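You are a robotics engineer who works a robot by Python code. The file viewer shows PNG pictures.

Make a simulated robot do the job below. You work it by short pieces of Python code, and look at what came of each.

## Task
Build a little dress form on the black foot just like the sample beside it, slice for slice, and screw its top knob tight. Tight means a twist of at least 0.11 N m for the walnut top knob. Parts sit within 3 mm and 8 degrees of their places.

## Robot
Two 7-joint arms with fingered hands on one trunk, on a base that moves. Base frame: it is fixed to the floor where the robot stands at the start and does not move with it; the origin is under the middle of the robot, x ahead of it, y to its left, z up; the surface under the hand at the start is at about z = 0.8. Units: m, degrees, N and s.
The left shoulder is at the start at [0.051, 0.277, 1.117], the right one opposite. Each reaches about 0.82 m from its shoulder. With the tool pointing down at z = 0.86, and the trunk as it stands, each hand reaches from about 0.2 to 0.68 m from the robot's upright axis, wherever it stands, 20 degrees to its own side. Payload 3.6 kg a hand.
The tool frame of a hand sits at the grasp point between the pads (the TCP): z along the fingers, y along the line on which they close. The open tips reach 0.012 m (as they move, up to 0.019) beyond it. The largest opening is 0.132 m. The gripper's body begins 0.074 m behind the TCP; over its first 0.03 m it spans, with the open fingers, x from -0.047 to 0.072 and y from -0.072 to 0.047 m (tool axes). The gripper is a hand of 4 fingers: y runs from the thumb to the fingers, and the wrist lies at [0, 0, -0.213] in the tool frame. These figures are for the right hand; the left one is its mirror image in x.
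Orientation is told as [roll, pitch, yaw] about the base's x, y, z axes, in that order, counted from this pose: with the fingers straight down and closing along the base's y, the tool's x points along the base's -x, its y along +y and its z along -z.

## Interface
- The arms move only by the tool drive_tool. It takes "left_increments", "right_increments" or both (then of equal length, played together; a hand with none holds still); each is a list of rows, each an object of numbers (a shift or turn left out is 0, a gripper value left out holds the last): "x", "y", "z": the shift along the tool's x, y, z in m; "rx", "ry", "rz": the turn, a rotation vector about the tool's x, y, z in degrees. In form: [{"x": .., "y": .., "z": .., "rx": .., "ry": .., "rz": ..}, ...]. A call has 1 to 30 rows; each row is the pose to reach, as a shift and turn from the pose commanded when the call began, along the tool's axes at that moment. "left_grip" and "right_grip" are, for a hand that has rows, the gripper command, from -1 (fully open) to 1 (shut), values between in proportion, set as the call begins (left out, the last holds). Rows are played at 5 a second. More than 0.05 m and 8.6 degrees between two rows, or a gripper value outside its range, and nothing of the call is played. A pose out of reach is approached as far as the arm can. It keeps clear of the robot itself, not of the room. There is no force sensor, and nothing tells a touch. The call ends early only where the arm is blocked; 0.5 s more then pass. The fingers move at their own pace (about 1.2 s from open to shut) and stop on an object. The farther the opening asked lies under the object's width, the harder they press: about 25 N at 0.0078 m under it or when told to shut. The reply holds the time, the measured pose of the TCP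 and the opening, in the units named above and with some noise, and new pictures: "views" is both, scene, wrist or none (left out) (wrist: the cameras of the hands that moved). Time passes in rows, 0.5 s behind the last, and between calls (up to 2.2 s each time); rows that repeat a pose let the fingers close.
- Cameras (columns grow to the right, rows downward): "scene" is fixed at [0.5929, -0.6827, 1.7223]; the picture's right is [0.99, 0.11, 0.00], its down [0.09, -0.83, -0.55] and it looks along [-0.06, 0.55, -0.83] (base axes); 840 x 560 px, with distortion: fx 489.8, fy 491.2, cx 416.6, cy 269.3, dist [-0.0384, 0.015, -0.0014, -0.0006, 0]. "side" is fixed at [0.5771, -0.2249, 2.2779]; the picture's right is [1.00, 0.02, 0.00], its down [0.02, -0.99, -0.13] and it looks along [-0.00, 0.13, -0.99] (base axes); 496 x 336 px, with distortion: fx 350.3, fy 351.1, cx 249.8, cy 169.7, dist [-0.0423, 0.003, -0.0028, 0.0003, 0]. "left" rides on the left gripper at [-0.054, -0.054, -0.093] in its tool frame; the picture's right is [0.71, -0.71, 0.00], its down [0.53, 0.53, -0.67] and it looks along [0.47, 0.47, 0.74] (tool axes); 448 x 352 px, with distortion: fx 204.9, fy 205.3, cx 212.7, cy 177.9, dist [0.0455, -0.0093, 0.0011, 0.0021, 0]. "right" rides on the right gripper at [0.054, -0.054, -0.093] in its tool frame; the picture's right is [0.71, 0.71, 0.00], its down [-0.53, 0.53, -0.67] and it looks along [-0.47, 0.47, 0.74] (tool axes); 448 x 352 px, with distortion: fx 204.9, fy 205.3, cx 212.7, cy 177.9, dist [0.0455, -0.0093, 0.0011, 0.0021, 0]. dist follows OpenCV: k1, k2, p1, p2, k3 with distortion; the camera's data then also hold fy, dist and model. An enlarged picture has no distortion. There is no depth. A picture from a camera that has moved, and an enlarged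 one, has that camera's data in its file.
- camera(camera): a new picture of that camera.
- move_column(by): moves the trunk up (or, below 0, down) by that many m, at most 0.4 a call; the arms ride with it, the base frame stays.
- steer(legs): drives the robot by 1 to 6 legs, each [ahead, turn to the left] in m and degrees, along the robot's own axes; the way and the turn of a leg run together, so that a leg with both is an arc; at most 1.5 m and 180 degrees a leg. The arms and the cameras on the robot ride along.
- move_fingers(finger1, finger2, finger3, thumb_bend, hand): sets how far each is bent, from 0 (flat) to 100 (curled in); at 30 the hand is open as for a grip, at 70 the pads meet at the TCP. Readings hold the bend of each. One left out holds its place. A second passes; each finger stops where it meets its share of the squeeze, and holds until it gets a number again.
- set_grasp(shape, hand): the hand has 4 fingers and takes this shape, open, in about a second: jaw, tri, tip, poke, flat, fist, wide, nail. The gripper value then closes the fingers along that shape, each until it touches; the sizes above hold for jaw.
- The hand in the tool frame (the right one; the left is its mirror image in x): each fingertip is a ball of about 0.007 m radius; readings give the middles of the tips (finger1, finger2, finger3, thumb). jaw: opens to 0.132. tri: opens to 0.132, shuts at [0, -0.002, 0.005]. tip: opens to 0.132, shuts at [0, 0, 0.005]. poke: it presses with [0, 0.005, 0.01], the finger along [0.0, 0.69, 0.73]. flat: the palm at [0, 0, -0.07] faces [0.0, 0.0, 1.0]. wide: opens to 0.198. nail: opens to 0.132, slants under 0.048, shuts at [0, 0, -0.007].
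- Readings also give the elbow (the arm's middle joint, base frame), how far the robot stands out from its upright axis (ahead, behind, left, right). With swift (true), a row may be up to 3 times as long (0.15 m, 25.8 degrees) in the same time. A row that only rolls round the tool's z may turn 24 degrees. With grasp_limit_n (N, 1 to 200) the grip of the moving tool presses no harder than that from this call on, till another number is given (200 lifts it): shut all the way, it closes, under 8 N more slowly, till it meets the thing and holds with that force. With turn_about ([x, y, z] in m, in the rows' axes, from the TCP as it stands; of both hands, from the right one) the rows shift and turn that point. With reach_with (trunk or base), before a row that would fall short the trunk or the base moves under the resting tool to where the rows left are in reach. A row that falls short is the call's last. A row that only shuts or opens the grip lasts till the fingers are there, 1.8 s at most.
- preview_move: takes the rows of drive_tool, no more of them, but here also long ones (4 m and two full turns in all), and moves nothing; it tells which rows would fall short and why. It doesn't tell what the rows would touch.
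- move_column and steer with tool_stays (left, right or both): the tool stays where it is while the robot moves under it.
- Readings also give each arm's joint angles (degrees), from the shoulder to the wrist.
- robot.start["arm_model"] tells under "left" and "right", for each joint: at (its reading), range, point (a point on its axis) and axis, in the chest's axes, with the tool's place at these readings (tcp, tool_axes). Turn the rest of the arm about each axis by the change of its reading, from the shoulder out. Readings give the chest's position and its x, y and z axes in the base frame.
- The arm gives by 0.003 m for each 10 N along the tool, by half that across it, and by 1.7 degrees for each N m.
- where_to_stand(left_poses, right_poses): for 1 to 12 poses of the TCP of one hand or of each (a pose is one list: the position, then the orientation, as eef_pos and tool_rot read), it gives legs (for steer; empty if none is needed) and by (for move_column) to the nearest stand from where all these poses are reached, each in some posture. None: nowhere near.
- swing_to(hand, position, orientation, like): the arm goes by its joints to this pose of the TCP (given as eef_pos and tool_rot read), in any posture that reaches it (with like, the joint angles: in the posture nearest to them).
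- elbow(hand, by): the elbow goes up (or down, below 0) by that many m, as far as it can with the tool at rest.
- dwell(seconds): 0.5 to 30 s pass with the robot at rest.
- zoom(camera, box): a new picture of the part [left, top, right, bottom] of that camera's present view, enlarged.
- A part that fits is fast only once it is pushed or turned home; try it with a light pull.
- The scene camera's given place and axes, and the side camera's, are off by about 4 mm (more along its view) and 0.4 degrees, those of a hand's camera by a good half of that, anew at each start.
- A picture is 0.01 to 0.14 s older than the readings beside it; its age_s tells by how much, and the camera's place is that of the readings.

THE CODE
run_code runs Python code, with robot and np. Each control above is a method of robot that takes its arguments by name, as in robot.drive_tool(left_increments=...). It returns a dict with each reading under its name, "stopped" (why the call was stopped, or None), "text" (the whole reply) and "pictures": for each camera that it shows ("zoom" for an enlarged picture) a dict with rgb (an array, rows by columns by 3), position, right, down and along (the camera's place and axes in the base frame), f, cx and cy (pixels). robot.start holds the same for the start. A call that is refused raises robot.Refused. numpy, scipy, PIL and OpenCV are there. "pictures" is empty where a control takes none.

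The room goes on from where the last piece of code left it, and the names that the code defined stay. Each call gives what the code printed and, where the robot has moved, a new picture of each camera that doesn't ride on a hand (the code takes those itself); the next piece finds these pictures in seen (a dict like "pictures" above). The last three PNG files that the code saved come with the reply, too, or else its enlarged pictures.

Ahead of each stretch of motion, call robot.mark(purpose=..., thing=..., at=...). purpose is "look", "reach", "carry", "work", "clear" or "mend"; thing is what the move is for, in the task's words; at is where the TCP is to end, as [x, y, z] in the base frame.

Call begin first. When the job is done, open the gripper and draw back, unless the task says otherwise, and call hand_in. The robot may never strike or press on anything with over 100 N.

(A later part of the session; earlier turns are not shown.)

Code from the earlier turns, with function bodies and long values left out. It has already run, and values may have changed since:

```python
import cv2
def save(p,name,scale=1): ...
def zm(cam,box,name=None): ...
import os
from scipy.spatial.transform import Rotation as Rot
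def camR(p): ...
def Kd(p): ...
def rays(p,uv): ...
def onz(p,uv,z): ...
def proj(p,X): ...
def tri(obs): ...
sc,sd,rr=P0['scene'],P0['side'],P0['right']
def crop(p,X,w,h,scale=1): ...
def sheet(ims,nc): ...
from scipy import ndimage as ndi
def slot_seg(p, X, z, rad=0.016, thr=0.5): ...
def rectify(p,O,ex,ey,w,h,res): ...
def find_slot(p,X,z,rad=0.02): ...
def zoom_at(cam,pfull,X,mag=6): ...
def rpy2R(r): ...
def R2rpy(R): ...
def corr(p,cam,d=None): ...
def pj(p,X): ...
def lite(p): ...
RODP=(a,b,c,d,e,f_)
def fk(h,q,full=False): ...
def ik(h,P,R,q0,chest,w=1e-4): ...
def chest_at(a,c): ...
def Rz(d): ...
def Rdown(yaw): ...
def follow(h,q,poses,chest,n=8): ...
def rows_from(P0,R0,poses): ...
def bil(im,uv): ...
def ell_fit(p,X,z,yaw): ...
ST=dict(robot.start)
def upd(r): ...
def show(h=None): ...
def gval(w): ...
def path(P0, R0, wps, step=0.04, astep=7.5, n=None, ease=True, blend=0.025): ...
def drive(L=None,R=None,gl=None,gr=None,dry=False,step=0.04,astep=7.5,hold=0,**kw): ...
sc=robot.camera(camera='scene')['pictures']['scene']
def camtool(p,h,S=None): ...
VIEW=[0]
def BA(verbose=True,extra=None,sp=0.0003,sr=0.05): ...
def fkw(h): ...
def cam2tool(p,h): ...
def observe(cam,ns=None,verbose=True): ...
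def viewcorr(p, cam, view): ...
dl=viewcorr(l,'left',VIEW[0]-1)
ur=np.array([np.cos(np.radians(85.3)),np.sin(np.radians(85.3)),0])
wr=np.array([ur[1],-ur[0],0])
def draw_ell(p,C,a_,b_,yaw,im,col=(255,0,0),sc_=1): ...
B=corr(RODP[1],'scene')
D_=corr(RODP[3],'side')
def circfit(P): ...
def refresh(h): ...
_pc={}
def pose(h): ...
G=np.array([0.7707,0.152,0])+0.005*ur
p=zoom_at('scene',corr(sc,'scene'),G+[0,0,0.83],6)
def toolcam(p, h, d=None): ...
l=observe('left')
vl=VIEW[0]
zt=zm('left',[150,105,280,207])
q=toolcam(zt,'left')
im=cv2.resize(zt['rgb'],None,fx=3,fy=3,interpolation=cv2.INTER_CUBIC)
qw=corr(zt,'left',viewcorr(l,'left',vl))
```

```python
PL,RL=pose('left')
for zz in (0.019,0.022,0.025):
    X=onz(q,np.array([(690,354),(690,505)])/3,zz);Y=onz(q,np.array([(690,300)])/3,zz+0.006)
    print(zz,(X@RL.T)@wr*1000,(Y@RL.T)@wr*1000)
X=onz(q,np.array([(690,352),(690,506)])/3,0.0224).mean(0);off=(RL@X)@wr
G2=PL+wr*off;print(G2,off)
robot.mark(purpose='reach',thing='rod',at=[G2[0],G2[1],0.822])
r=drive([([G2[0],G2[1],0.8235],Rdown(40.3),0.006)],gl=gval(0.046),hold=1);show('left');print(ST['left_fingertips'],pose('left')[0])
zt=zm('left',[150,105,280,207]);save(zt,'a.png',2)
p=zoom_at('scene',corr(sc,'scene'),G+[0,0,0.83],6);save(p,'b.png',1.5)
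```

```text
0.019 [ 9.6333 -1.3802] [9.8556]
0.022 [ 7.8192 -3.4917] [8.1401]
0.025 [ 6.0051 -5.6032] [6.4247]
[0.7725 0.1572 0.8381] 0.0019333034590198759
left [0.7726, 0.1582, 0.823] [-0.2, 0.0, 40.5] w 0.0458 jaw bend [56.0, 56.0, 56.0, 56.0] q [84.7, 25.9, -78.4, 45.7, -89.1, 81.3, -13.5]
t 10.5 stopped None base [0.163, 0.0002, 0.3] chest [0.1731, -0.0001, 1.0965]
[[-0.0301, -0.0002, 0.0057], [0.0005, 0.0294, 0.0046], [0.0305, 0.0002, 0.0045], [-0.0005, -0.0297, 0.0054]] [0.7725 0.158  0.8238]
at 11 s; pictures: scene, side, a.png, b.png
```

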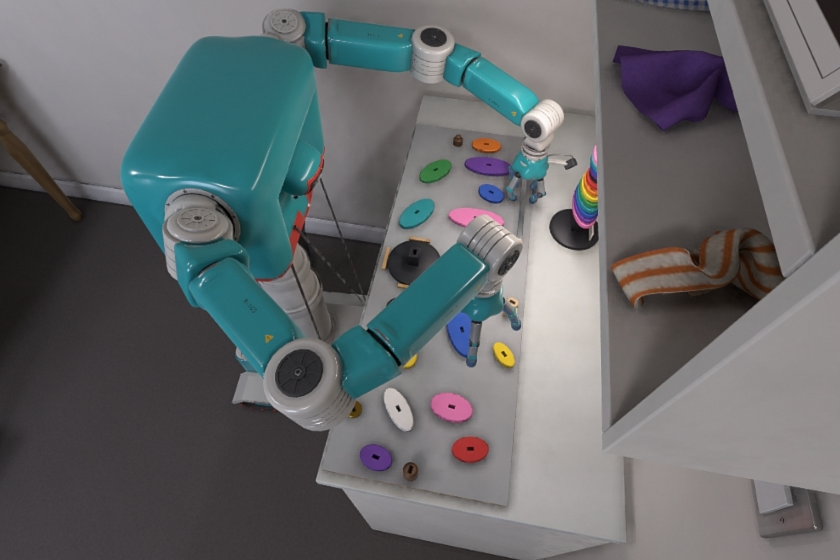

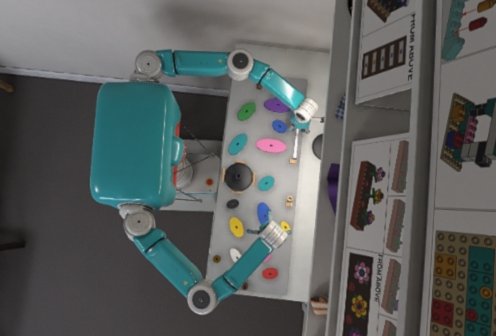

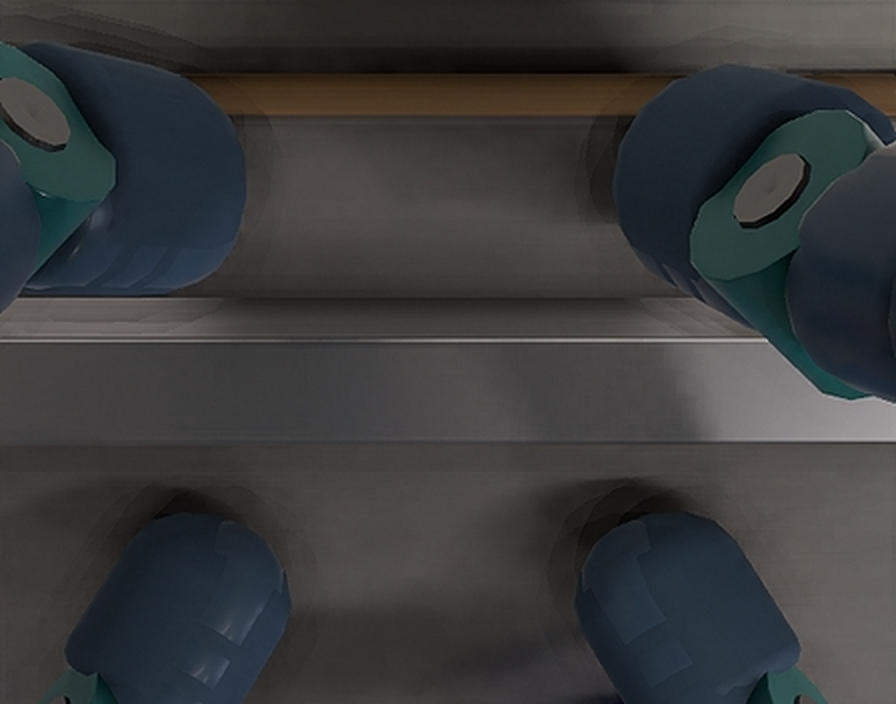

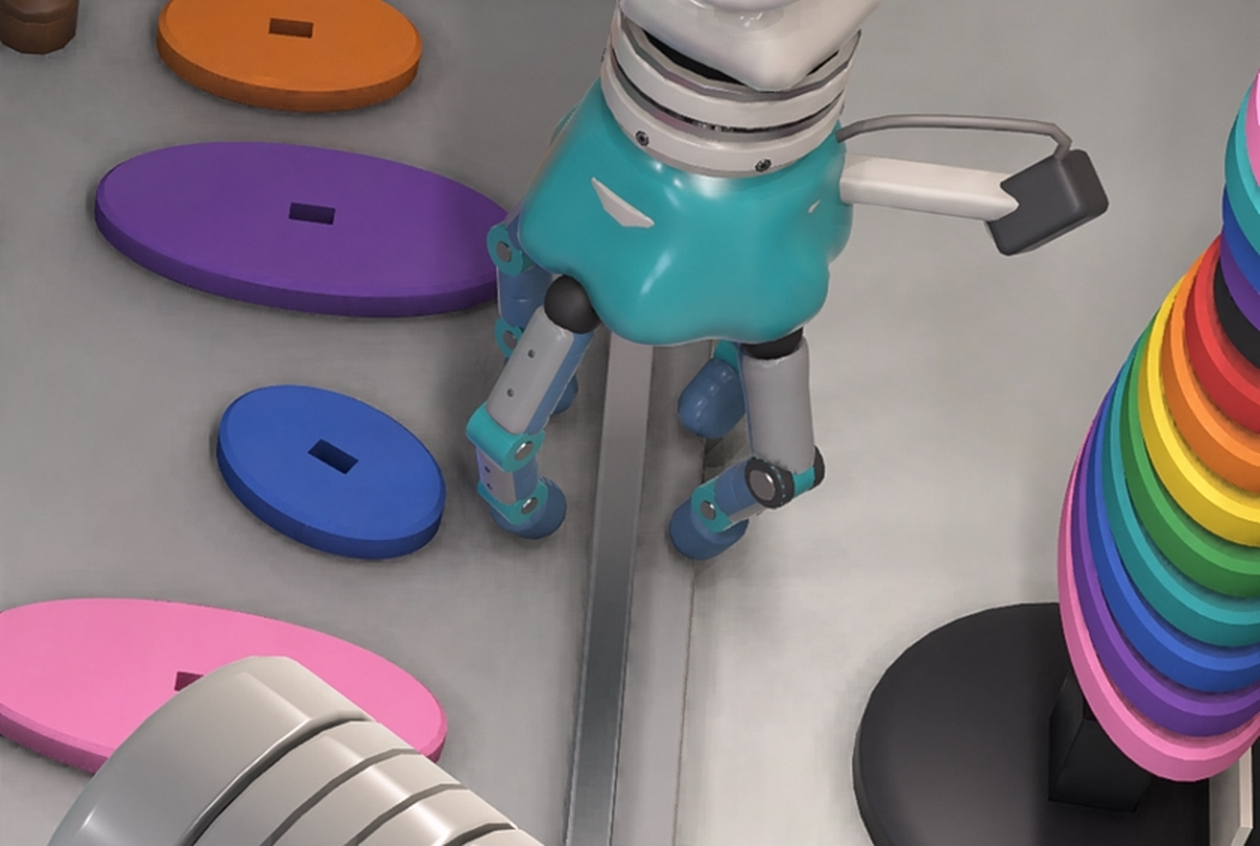

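```python
def rel(h,rows,g=None,**kw):
    # rows: list of (dP world, rotvec world deg) relative to the commanded pose
    P,R=pose(h);rs=[]
    for w in rows:
        d=R.T@np.array(w[0],float);rv=R.T@np.array(w[1],float) if len(w)>1 else np.zeros(3)
        rs.append(dict(x=float(d[0]),y=float(d[1]),z=float(d[2]),rx=float(rv[0]),ry=float(rv[1]),rz=float(rv[2])))
    a={h+'_increments':rs}
    if g is not None:a[h+'_grip']=g
    r=upd(robot.drive_tool(**a,**kw))
    if r['stopped']:print('STOPPED',r['stopped'])
    return r
z_before=zt
r=rel('left',[([0,0,-0.0015],),([0,0,-0.003],)],g=gval(0.038));show('left');print(ST['left_fingertips'],pose('left')[0])
zt=zm('left',[150,105,280,207]);save(zt,'a.png',2)
def vprof(p,c0,c1): return p['rgb'][:,c0:c1].astype(float).mean((1,2))
for p in (z_before,zt):
    g=vprof(p,200,240);d=np.gradient(ndi.gaussian_filter1d(g,1));i=np.argsort(-np.abs(d))[:12];print(sorted(i))
```

```text
left [0.7721, 0.1564, 0.8201] [-0.2, 0.0, 40.5] w 0.0347 jaw bend [64.0, 64.0, 64.0, 59.0] q [84.5, 25.7, -78.5, 45.4, -89.2, 81.0, -13.6]
t 11.4 stopped None base [0.163, 0.0002, 0.3] chest [0.1731, -0.0001, 1.0965]
[[-0.018, -0.0002, 0.0028], [-0.0005, 0.0192, 0.0034], [0.0175, 0.0002, 0.0031], [-0.0005, -0.0215, 0.0038]] [0.7719 0.1565 0.8205]
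[np.int64(36), np.int64(37), np.int64(57), np.int64(148), np.int64(167), np.int64(168), np.int64(169), np.int64(170), np.int64(171), np.int64(172), np.int64(219), np.int64(220)]
[np.int64(45), np.int64(46), np.int64(66), np.int64(67), np.int64(179), np.int64(180), np.int64(182), np.int64(183), np.int64(231), np.int64(232), np.int64(233), np.int64(234)]
at 11 s; pictures: scene, side, a.png
```

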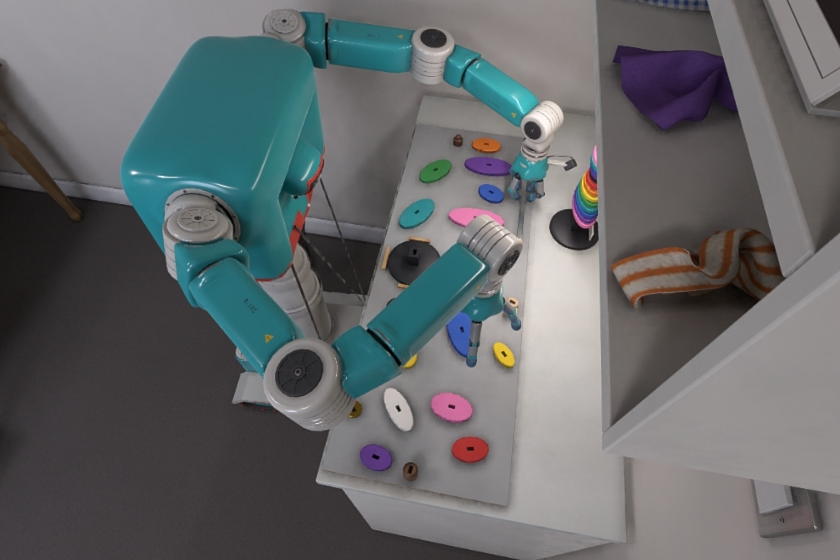

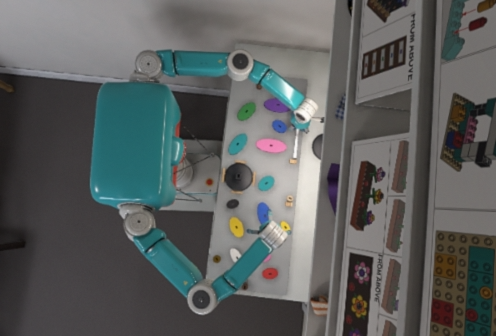

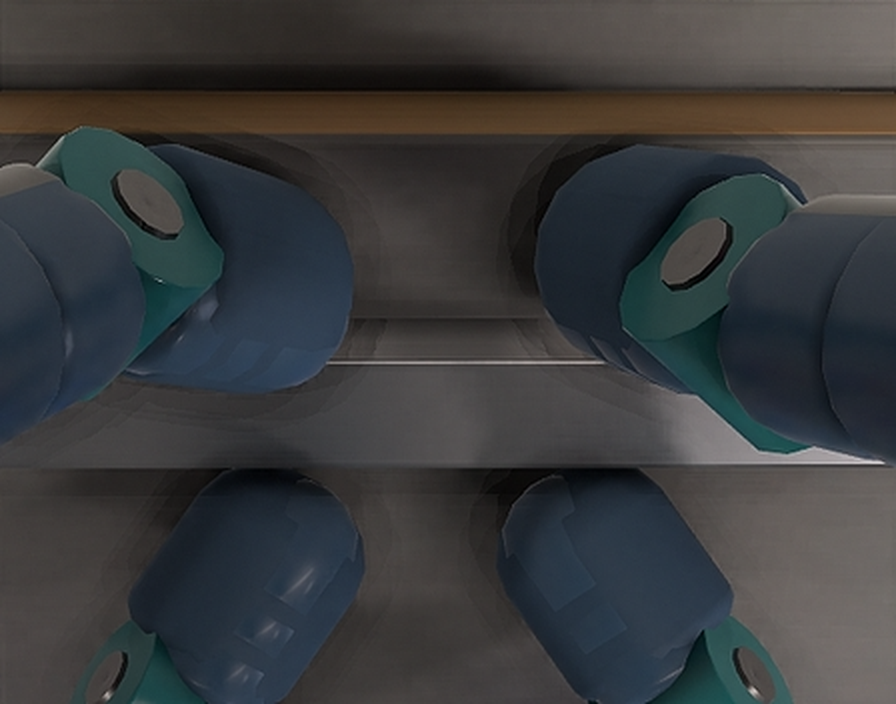

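```python
r=rel('left',[([0,0,0],)],g=1,grasp_limit_n=14);show('left');print(ST['left_fingertips'],pose('left')[0])
z1=zm('left',[150,105,280,207])
robot.mark(purpose='carry',thing='rod',at=[0.523,-0.078,0.97])
r=rel('left',[([0,0,0.004],),([0,0,0.011],),([0,0,0.02],)]);show('left');print(ST['left_fingertips'],pose('left')[0])
z2=zm('left',[150,105,280,207]);save(np.hstack([z1['rgb'],z2['rgb']]),'a.png',2)
l=robot.camera(camera='left')['pictures']['left'];save(l,'l.png',2)
```

```text
left [0.7714, 0.1581, 0.8216] [-0.1, -0.1, 40.5] w 0.0213 jaw bend [64.0, 64.0, 64.0, 63.0] q [84.6, 25.7, -78.5, 45.4, -89.2, 81.2, -13.6]
t 12.1 stopped None base [0.163, 0.0002, 0.3] chest [0.1728, -0.0002, 1.0965]
[[-0.0168, 0.0, 0.005], [0.0001, 0.0168, 0.0051], [0.0168, -0.0005, 0.0049], [0.0001, -0.0175, 0.0056]] [0.7719 0.1573 0.8217]
left [0.7721, 0.1571, 0.841] [-0.2, 0.0, 40.5] w 0.0179 jaw bend [66.0, 67.0, 67.0, 65.0] q [86.1, 26.9, -78.0, 47.0, -88.6, 82.8, -12.9]
t 13.3 stopped None base [0.163, 0.0002, 0.3] chest [0.1731, -0.0001, 1.0965]
[[-0.0142, 0.0001, 0.0046], [0.0005, 0.0128, 0.0036], [0.0125, -0.0009, 0.0038], [-0.0002, -0.0132, 0.0037]] [0.7717 0.1565 0.8406]
at 13 s; pictures: scene, side, a.png, l.png
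```

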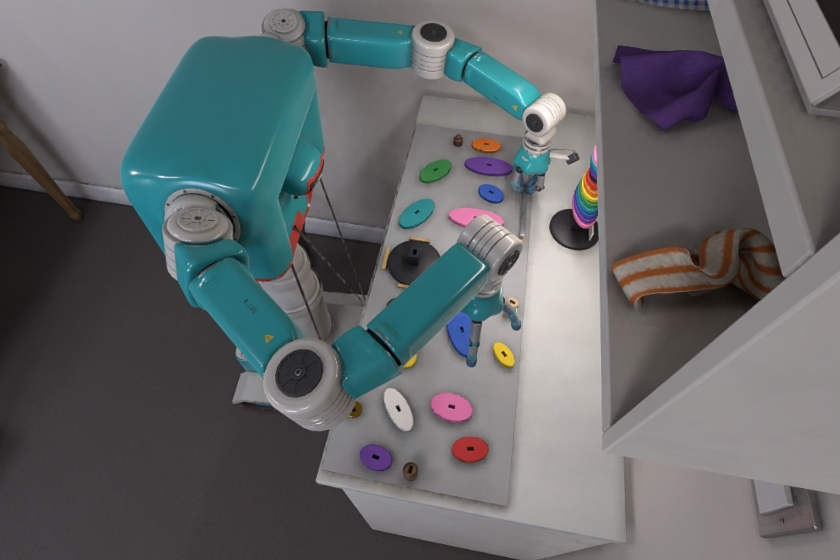

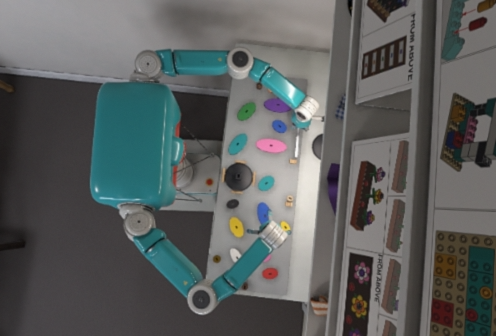

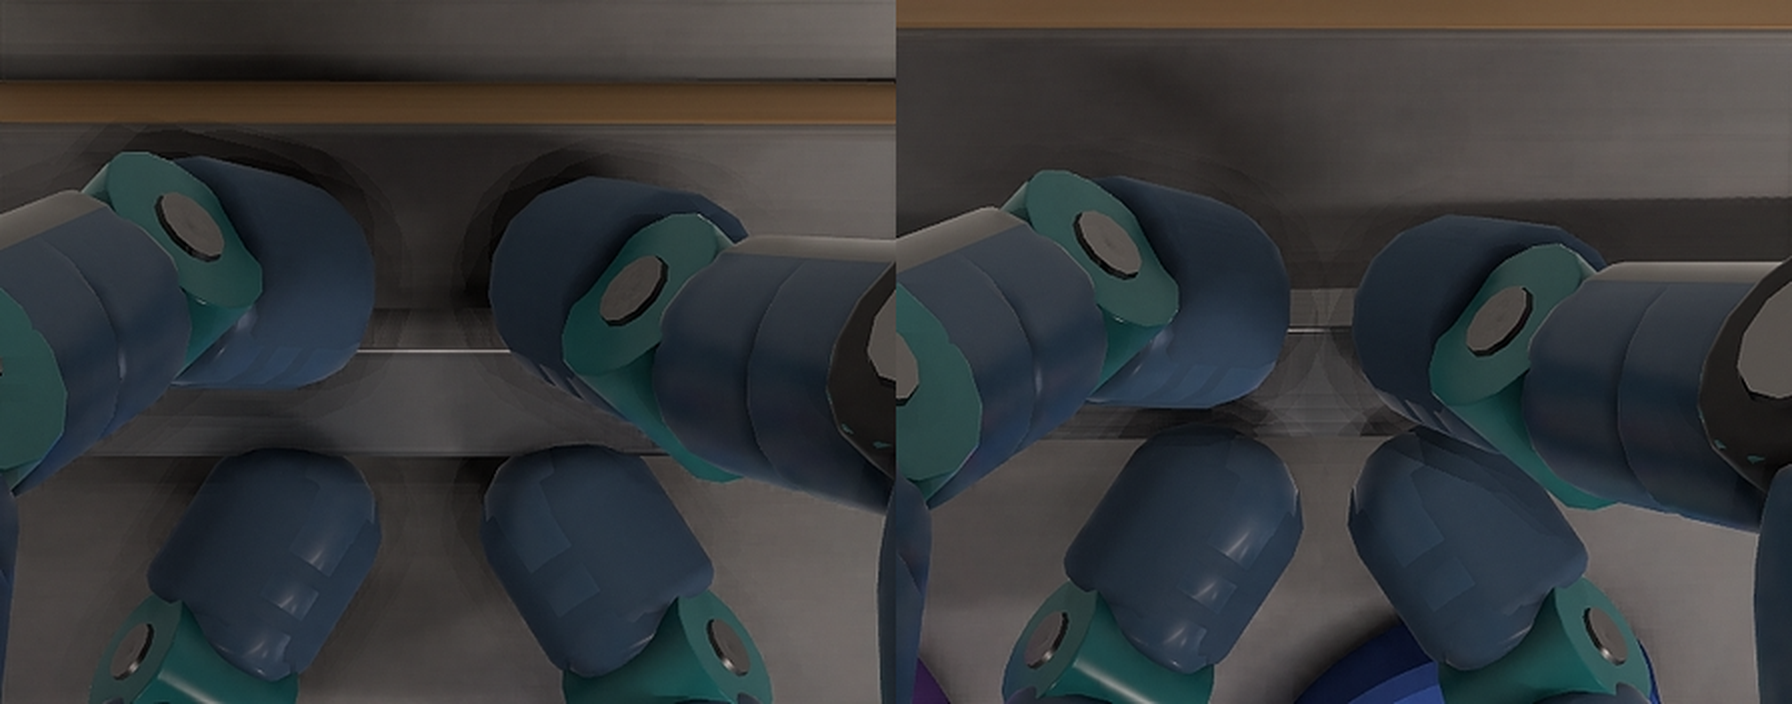

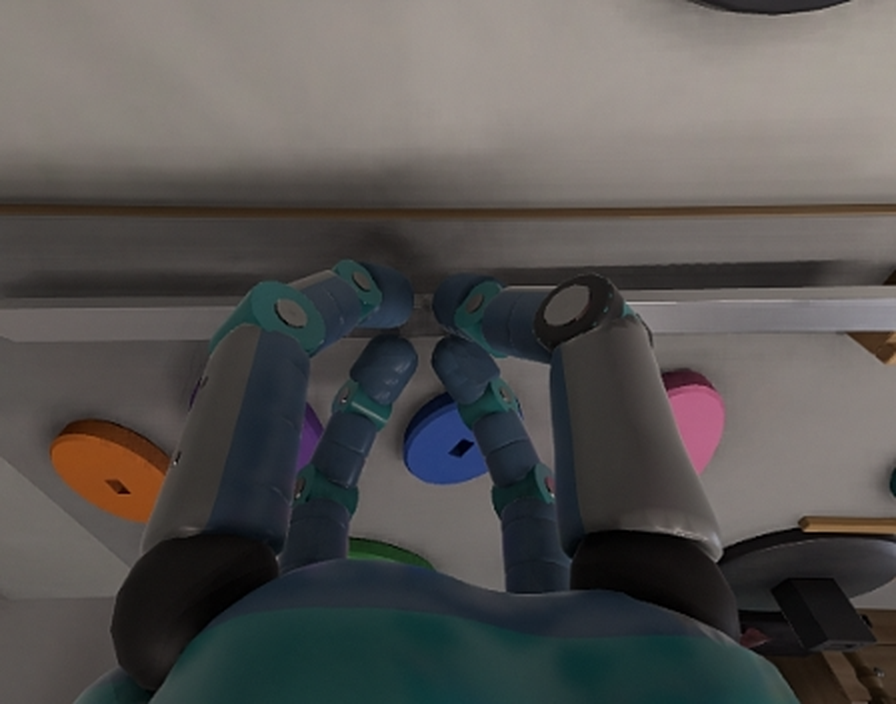

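```python
z3=zm('left',[150,105,280,207])
l=robot.camera(camera='left')['pictures']['left'];save(l,'l.png',2)
print(np.abs(z3['rgb'].astype(float)-z2['rgb']).mean())
for p in (z1,z2,z3):
    g=vprof(p,212,224);d=np.gradient(ndi.gaussian_filter1d(g,1));i=np.argsort(-np.abs(d))[:12];print(sorted(map(int,i)))
PL,_=pose('left')
robot.mark(purpose='mend',thing='rod',at=[PL[0],PL[1],0.825])
r=rel('left',[([0,0,-0.009],),([0,0,-0.0155],)]);show('left');print(ST['left_fingertips'],pose('left')[0])
z4=zm('left',[150,105,280,207]);save(np.hstack([z3['rgb'],z4['rgb']]),'a.png',2)
l=robot.camera(camera='left')['pictures']['left'];save(l,'b.png',2)
```

```text
2.025955002029221
[61, 172, 173, 174, 175, 176, 177, 225, 226, 227, 228, 229]
[13, 14, 143, 144, 145, 161, 162, 163, 312, 319, 323, 324]
[13, 14, 143, 144, 145, 161, 162, 163, 312, 319, 323, 327]
left [0.7732, 0.158, 0.8248] [-0.1, -0.1, 40.5] w 0.0171 jaw bend [66.0, 67.0, 67.0, 65.0] q [84.9, 26.0, -78.4, 46.0, -89.1, 81.4, -13.3]
t 14.1 stopped None base [0.163, 0.0002, 0.3] chest [0.1731, -0.0002, 1.0965]
[[-0.0142, 0.0001, 0.0046], [0.0005, 0.0128, 0.0036], [0.0125, -0.0009, 0.0038], [-0.0002, -0.0132, 0.0037]] [0.7729 0.157  0.8253]
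at 14 s; pictures: scene, side, l.png, a.png, b.png
```

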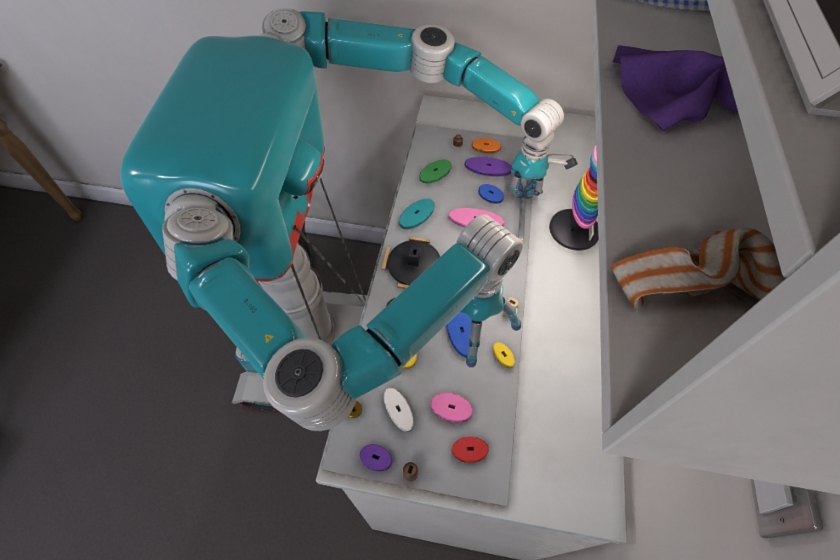

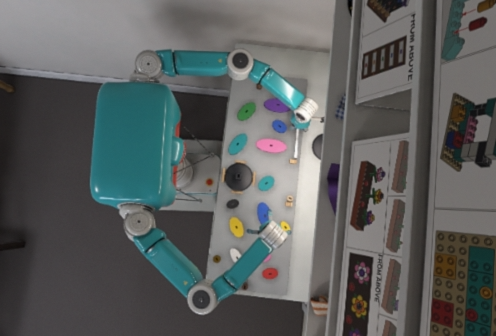

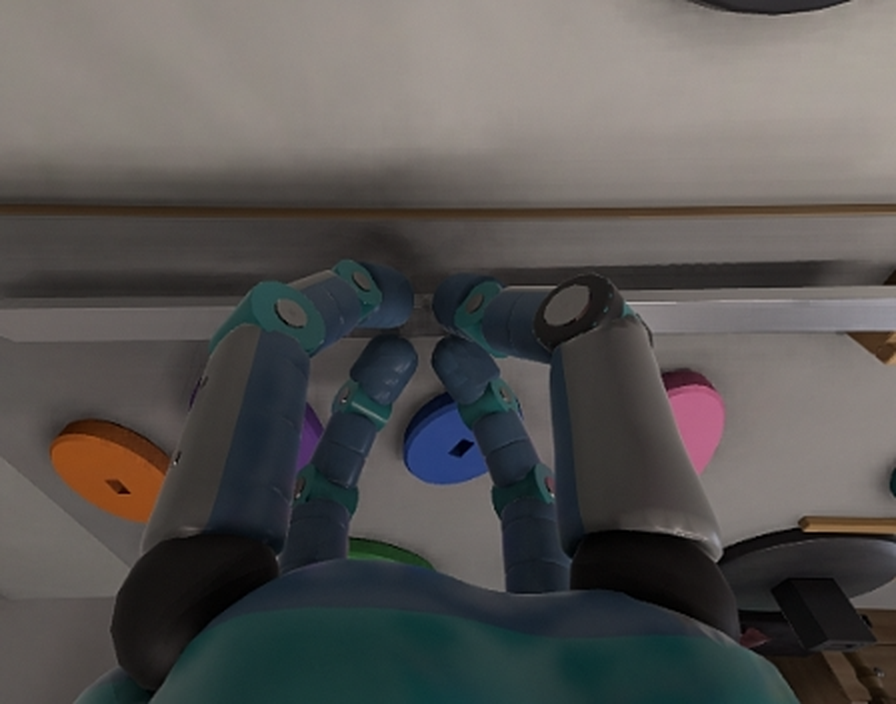

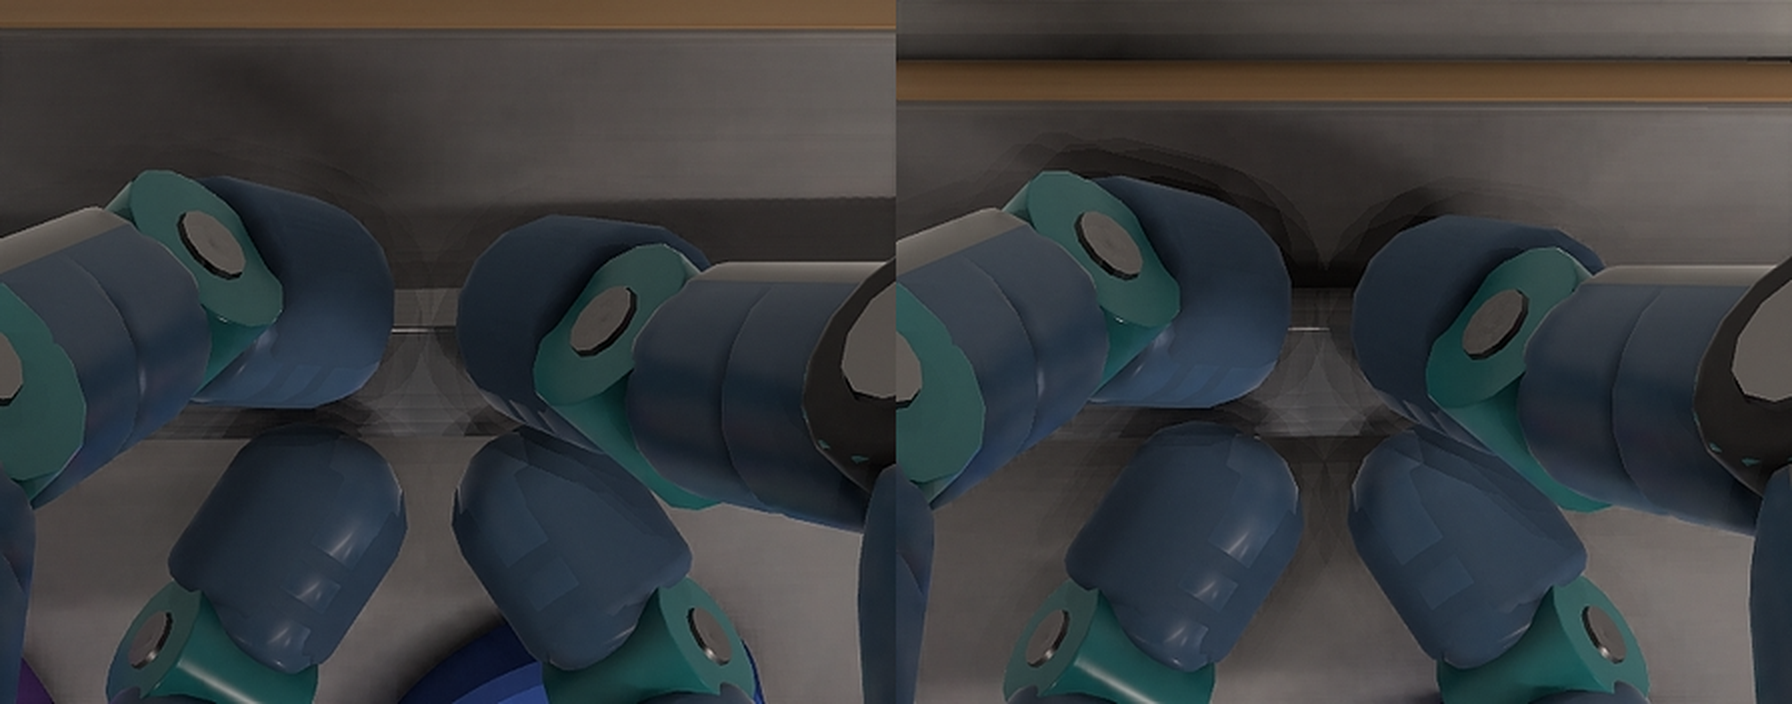

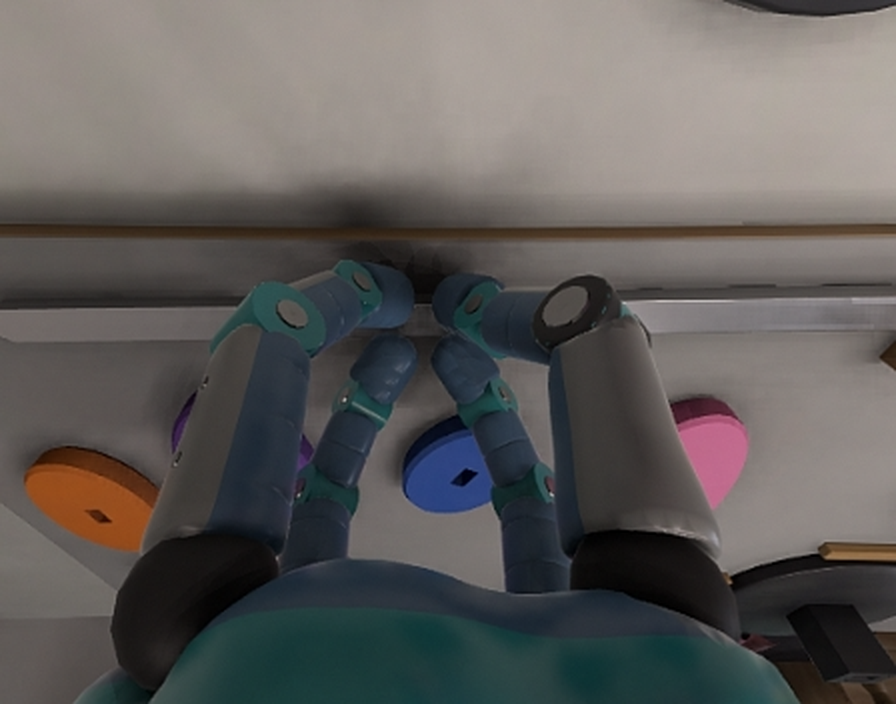

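```python
l=observe('left',['blueS','orange','pinkL'])
s=BA(sp=0.0005,sr=0.08,verbose=False)
a=corr(zoom_at('scene',corr(sc,'scene'),[0.753,0,0.825],6),'scene');b=corr(zoom_at('side',corr(sd,'side'),[0.753,0,0.825],6),'side')
a0=corr(RODP[1],'scene');b0=corr(RODP[3],'side')
X=[0.753,-0.002,0.825]
def cropz(p,X,w,h,s):
    u,v=pj(p,X)[0];M=np.array([[s,0,w/2-s*u],[0,s,h/2-s*v]]);q=dict(p);q['f']=p['f']*s;q['fy']=p.get('fy',p['f'])*s;q['cx']=p['cx']*s+M[0,2];q['cy']=p['cy']*s+M[1,2]
    q['rgb']=cv2.warpAffine(p['rgb'],M,(w,h),flags=cv2.INTER_CUBIC);return q
ca,cb=cropz(a0,X,600,600,5),cropz(b0,X,600,600,8)
save(np.hstack([ca['rgb'],cb['rgb']]),'a.png')
cc=corr(zoom_at('scene',corr(sc,'scene'),[0.82,0.14,0.9],6),'scene');save(cc,'b.png',1.5)
cd=corr(zoom_at('side',corr(sd,'side'),[0.8,0.14,0.9],6),'side');save(cd,'c.png',2)
```

```text
left blueS [-0.17 -0.25] yaw -33.7 size 13.09 6.99
at 14 s; pictures: a.png, b.png, c.png
```

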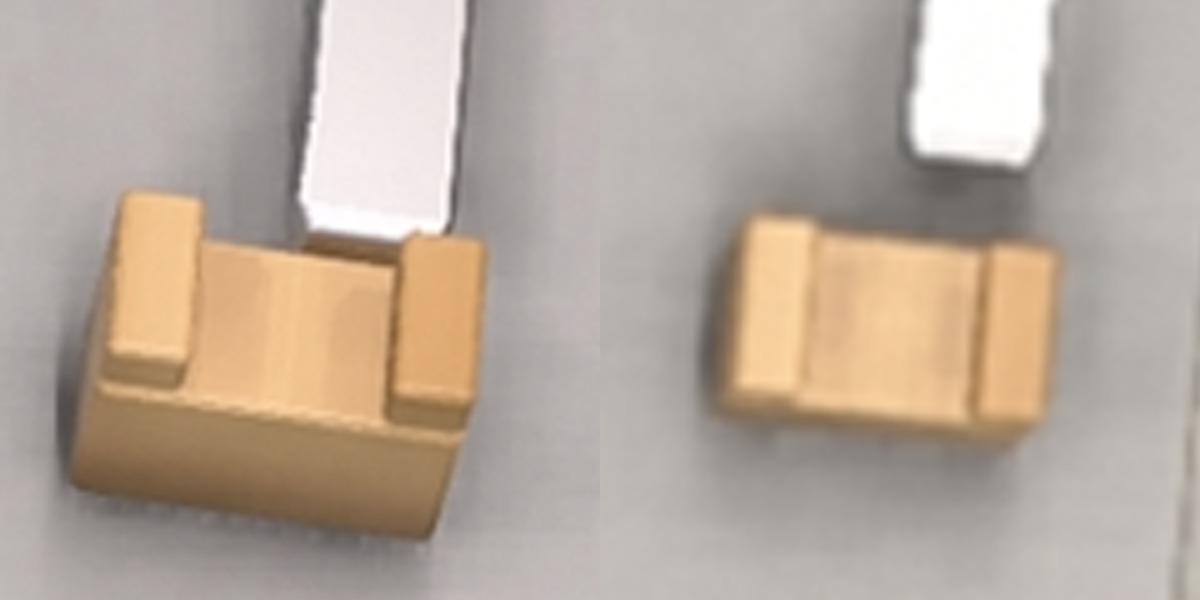

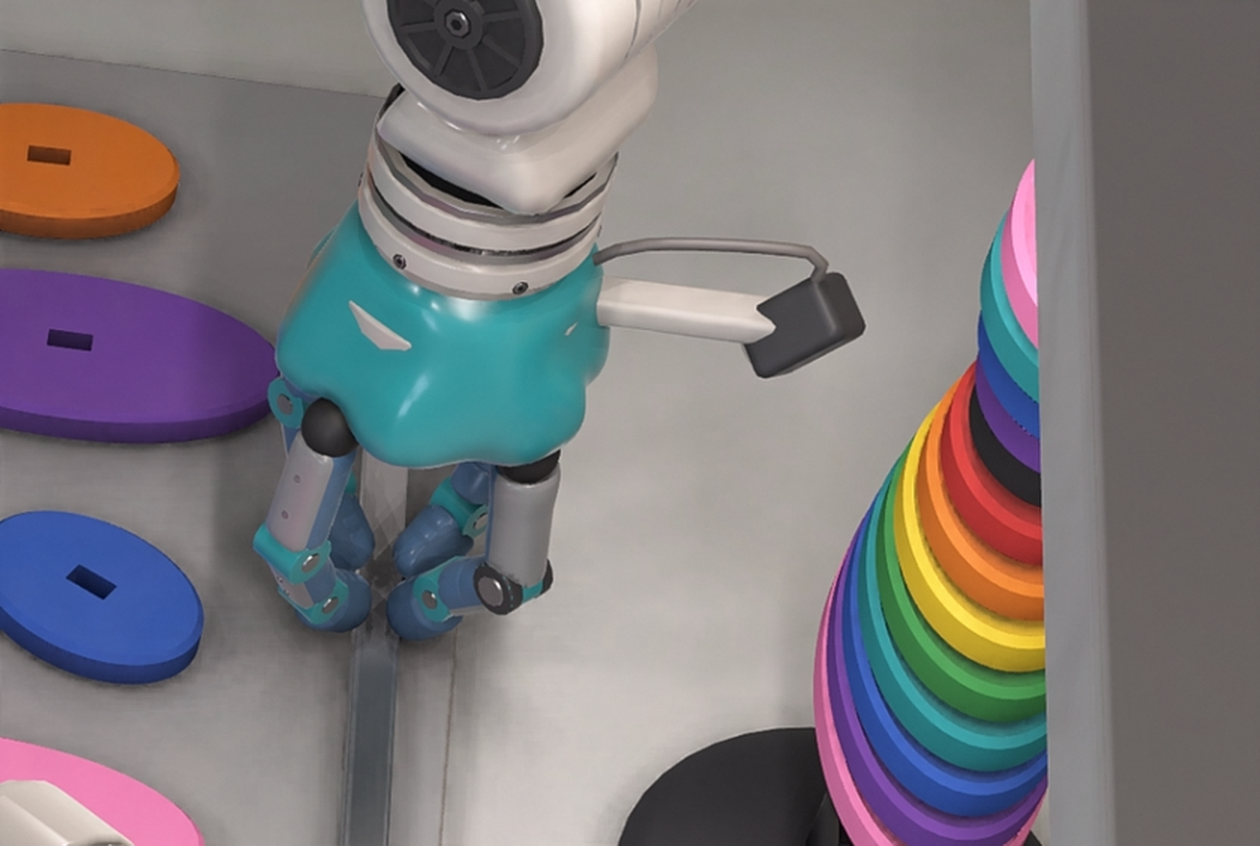

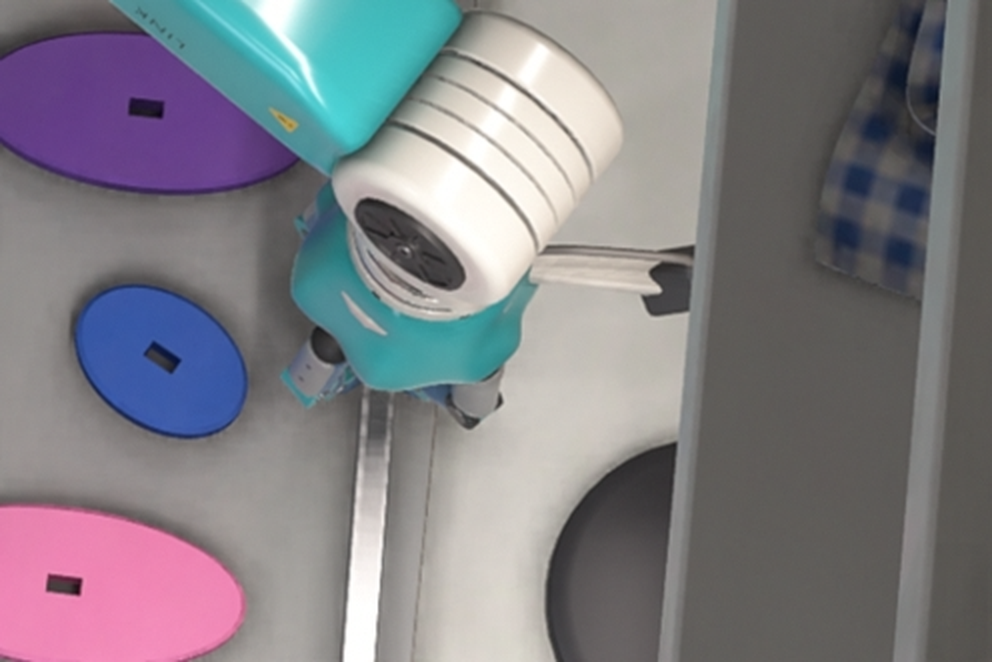

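```python
for nm,u1,u2 in [('sh L back-left',(122,192),(748-600,213)),('sh R back-right',(487,240),(1058-600,246)),('groove back L',(204,241),(815-600,234)),('groove back R',(397,267),(987-600,250)),('groove front L',(186,391),(803-600,410)),('groove front R',(388,418),(975-600,424)),('rod end L',(311,228),(925-600,160)),('rod end R',(438,238),(1025-600,167))]:
    print(nm,tri([(ca,u1),(cb,u2)]))
print('base',onz(ca,[(73,487),(432,540)],0.81))
# vertical front face heights
F0=onz(ca,[(73,487),(432,540)],0.81);n=np.cross(F0[1]-F0[0],[0,0,1])
for uv in [(290,408),(145,352),(435,392)]:
    v=rays(ca,uv)[0];t=((F0[0]-ca['position'])@n)/(v@n);print(ca['position']+t*v)
for uv in [(864,325),(838,274),(762,377),(745,345)]:
    v=rays(cc,np.array(uv)/1.5)[0];t=(0.14-cc['position'][1])/v[1];print('cam box',cc['position']+t*v)
print(pose('left')[0])
qz=toolcam(robot.camera(camera='left')['pictures']['left'],'left')
PL,RL=pose('left')
for uv in [(0,306),(0,341),(100,305),(100,340),(800,299),(800,331),(880,297),(880,329)]:
    print(uv,PL+RL@onz(qz,np.array(uv)/2,0.0087)[0])
```

```text
sh L back-left (array([0.7391, 0.005 , 0.8275]), array([0., 0.]))
sh R back-right (array([0.7666, 0.0028, 0.8281]), array([0.0001, 0.0001]))
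groove back L (array([0.7457, 0.0039, 0.8237]), array([0.0002, 0.0002]))
groove back R (array([0.7608, 0.0029, 0.8236]), array([0.0001, 0.0001]))
groove front L (array([ 0.7443, -0.0123,  0.826 ]), array([0.0001, 0.0001]))
groove front R (array([ 0.7596, -0.013 ,  0.8257]), array([0.0002, 0.0002]))
rod end L (array([0.7559, 0.0122, 0.8156]), array([0.0003, 0.0003]))
rod end R (array([0.7652, 0.0117, 0.8163]), array([0.0001, 0.0001]))
base [[ 0.7381 -0.0103  0.81  ]
 [ 0.7655 -0.0126  0.81  ]]
[ 0.7523 -0.0115  0.8239]
[ 0.7407 -0.0105  0.8281]
[ 0.7624 -0.0123  0.8285]
cam box [0.87   0.14   0.9419]
cam box [0.8593 0.14   0.9581]
cam box [0.8499 0.14   0.9219]
cam box [0.843  0.14   0.9324]
[0.7729 0.157  0.8253]
(0, 306) [0.7891 0.2789 0.8166]
(0, 341) [0.7767 0.2888 0.8165]
(100, 305) [0.7872 0.2508 0.8166]
(100, 340) [0.7746 0.2588 0.8165]
(800, 299) [0.7724 0.0497 0.8168]
(800, 331) [0.7602 0.0438 0.8167]
(880, 297) [0.7711 0.0286 0.8168]
(880, 329) [0.7591 0.0215 0.8167]
at 14 s; pictures: none, as the robot has not moved
```

```python
ur=np.array([np.cos(np.radians(86)),np.sin(np.radians(86)),0]);wr=np.array([ur[1],-ur[0],0])
rv=-3.1*wr
robot.mark(purpose='mend',thing='rod',at=[0.7615,0.134,0.832])
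r=rel('left',[([0,0,0.007],0.3*rv),([-0.001,0,0.017],0.8*rv),([-0.005,-0.006,0.021],rv),([-0.0105,-0.017,0.020],rv),([-0.0114,-0.023,0.015],rv)])
show('left');print(ST['left_fingertips'],pose('left')[0])
l=robot.camera(camera='left')['pictures']['left'];save(l,'l.png',2)
b=corr(zoom_at('side',corr(sd,'side'),[0.753,0,0.825],6),'side');save(cropz(b,[0.753,-0.002,0.825],600,600,6),'b.png')
a=corr(zoom_at('scene',corr(sc,'scene'),[0.753,0,0.825],6),'scene');save(a,'a.png')
```

```text
left [0.7597, 0.1335, 0.8417] [-2.3, 2.2, 40.1] w 0.0171 jaw bend [66.0, 67.0, 67.0, 65.0] q [85.5, 27.5, -76.9, 51.5, -87.6, 81.6, -9.8]
t 15.5 stopped None base [0.163, 0.0002, 0.3] chest [0.1731, -0.0001, 1.0965]
[[-0.0142, 0.0001, 0.0046], [0.0005, 0.0128, 0.0036], [0.0125, -0.0009, 0.0038], [-0.0002, -0.0132, 0.0037]] [0.7597 0.1333 0.8415]
at 16 s; pictures: scene, side, l.png, b.png, a.png
```

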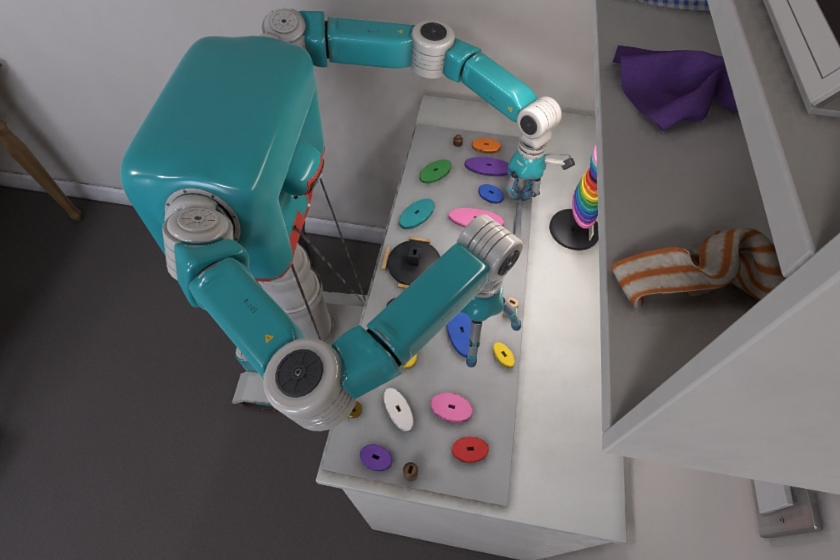

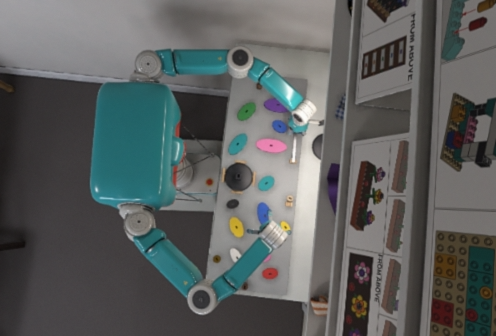

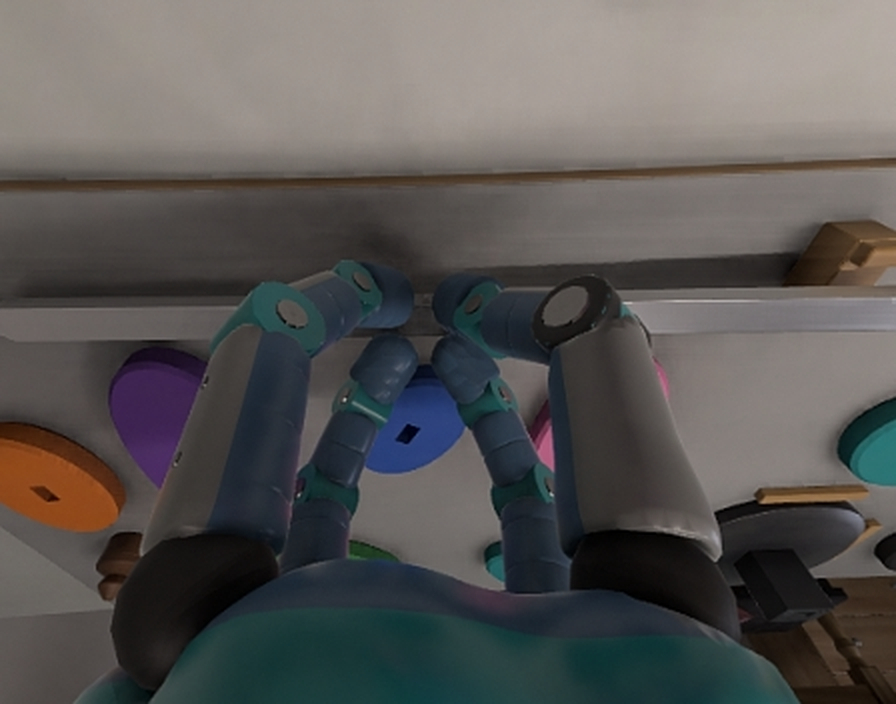

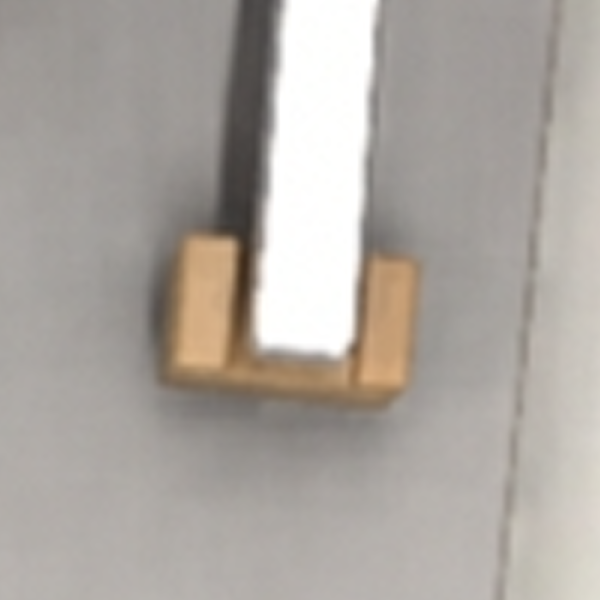

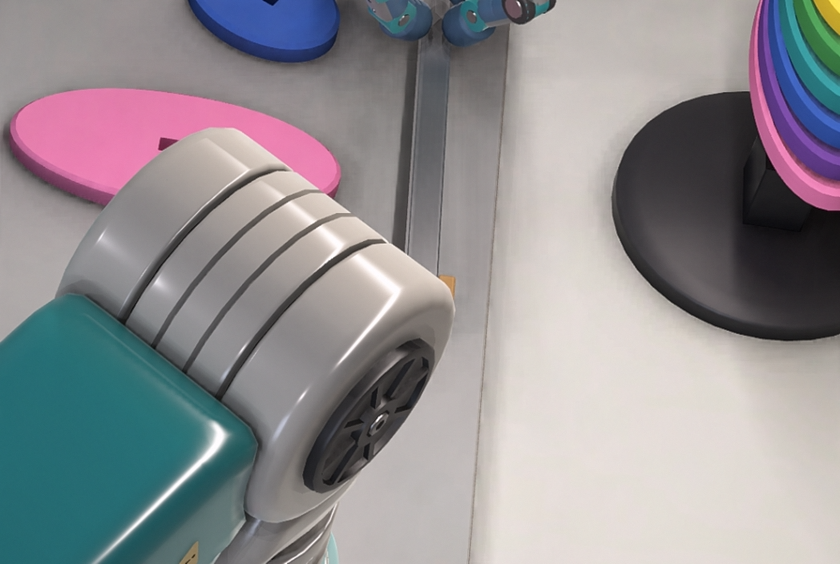

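```python
r=rel('left',[([0.0007,0,-0.006],),([0.0007,0,-0.0098],)]);print(pose('left')[0])
r=rel('left',[([0,0,0],),([0,0,0],)],g=gval(0.040));print(ST['left_fingertips'])
r=rel('left',[([0,0,-0.005],),([0,0,-0.0078],)]);show('left');print(ST['left_fingertips'],pose('left')[0])
z1=zm('left',[150,105,280,207]);save(z1,'a.png',2)
l=robot.camera(camera='left')['pictures']['left'];save(l,'l.png',2)
b=corr(zoom_at('side',corr(sd,'side'),[0.753,0,0.825],6),'side');save(cropz(b,[0.753,-0.002,0.825],600,600,6),'b.png')
```

```text
[0.7608 0.1341 0.8311]
[[-0.0265, 0.0, 0.0047], [-0.0001, 0.0271, 0.0054], [0.0271, -0.0003, 0.0051], [-0.0002, -0.0274, 0.0048]]
left [0.7602, 0.1355, 0.8226] [-2.2, 2.2, 39.9] w 0.0417 jaw bend [58.0, 58.0, 58.0, 58.0] q [84.1, 26.4, -77.4, 50.1, -88.2, 80.1, -10.6]
t 18.1 stopped None base [0.163, 0.0002, 0.3] chest [0.1731, -0.0002, 1.0965]
[[-0.0265, 0.0, 0.0047], [-0.0001, 0.0271, 0.0054], [0.0271, -0.0003, 0.0051], [-0.0002, -0.0274, 0.0048]] [0.7603 0.1346 0.8224]
at 18 s; pictures: scene, side, a.png, l.png, b.png
```

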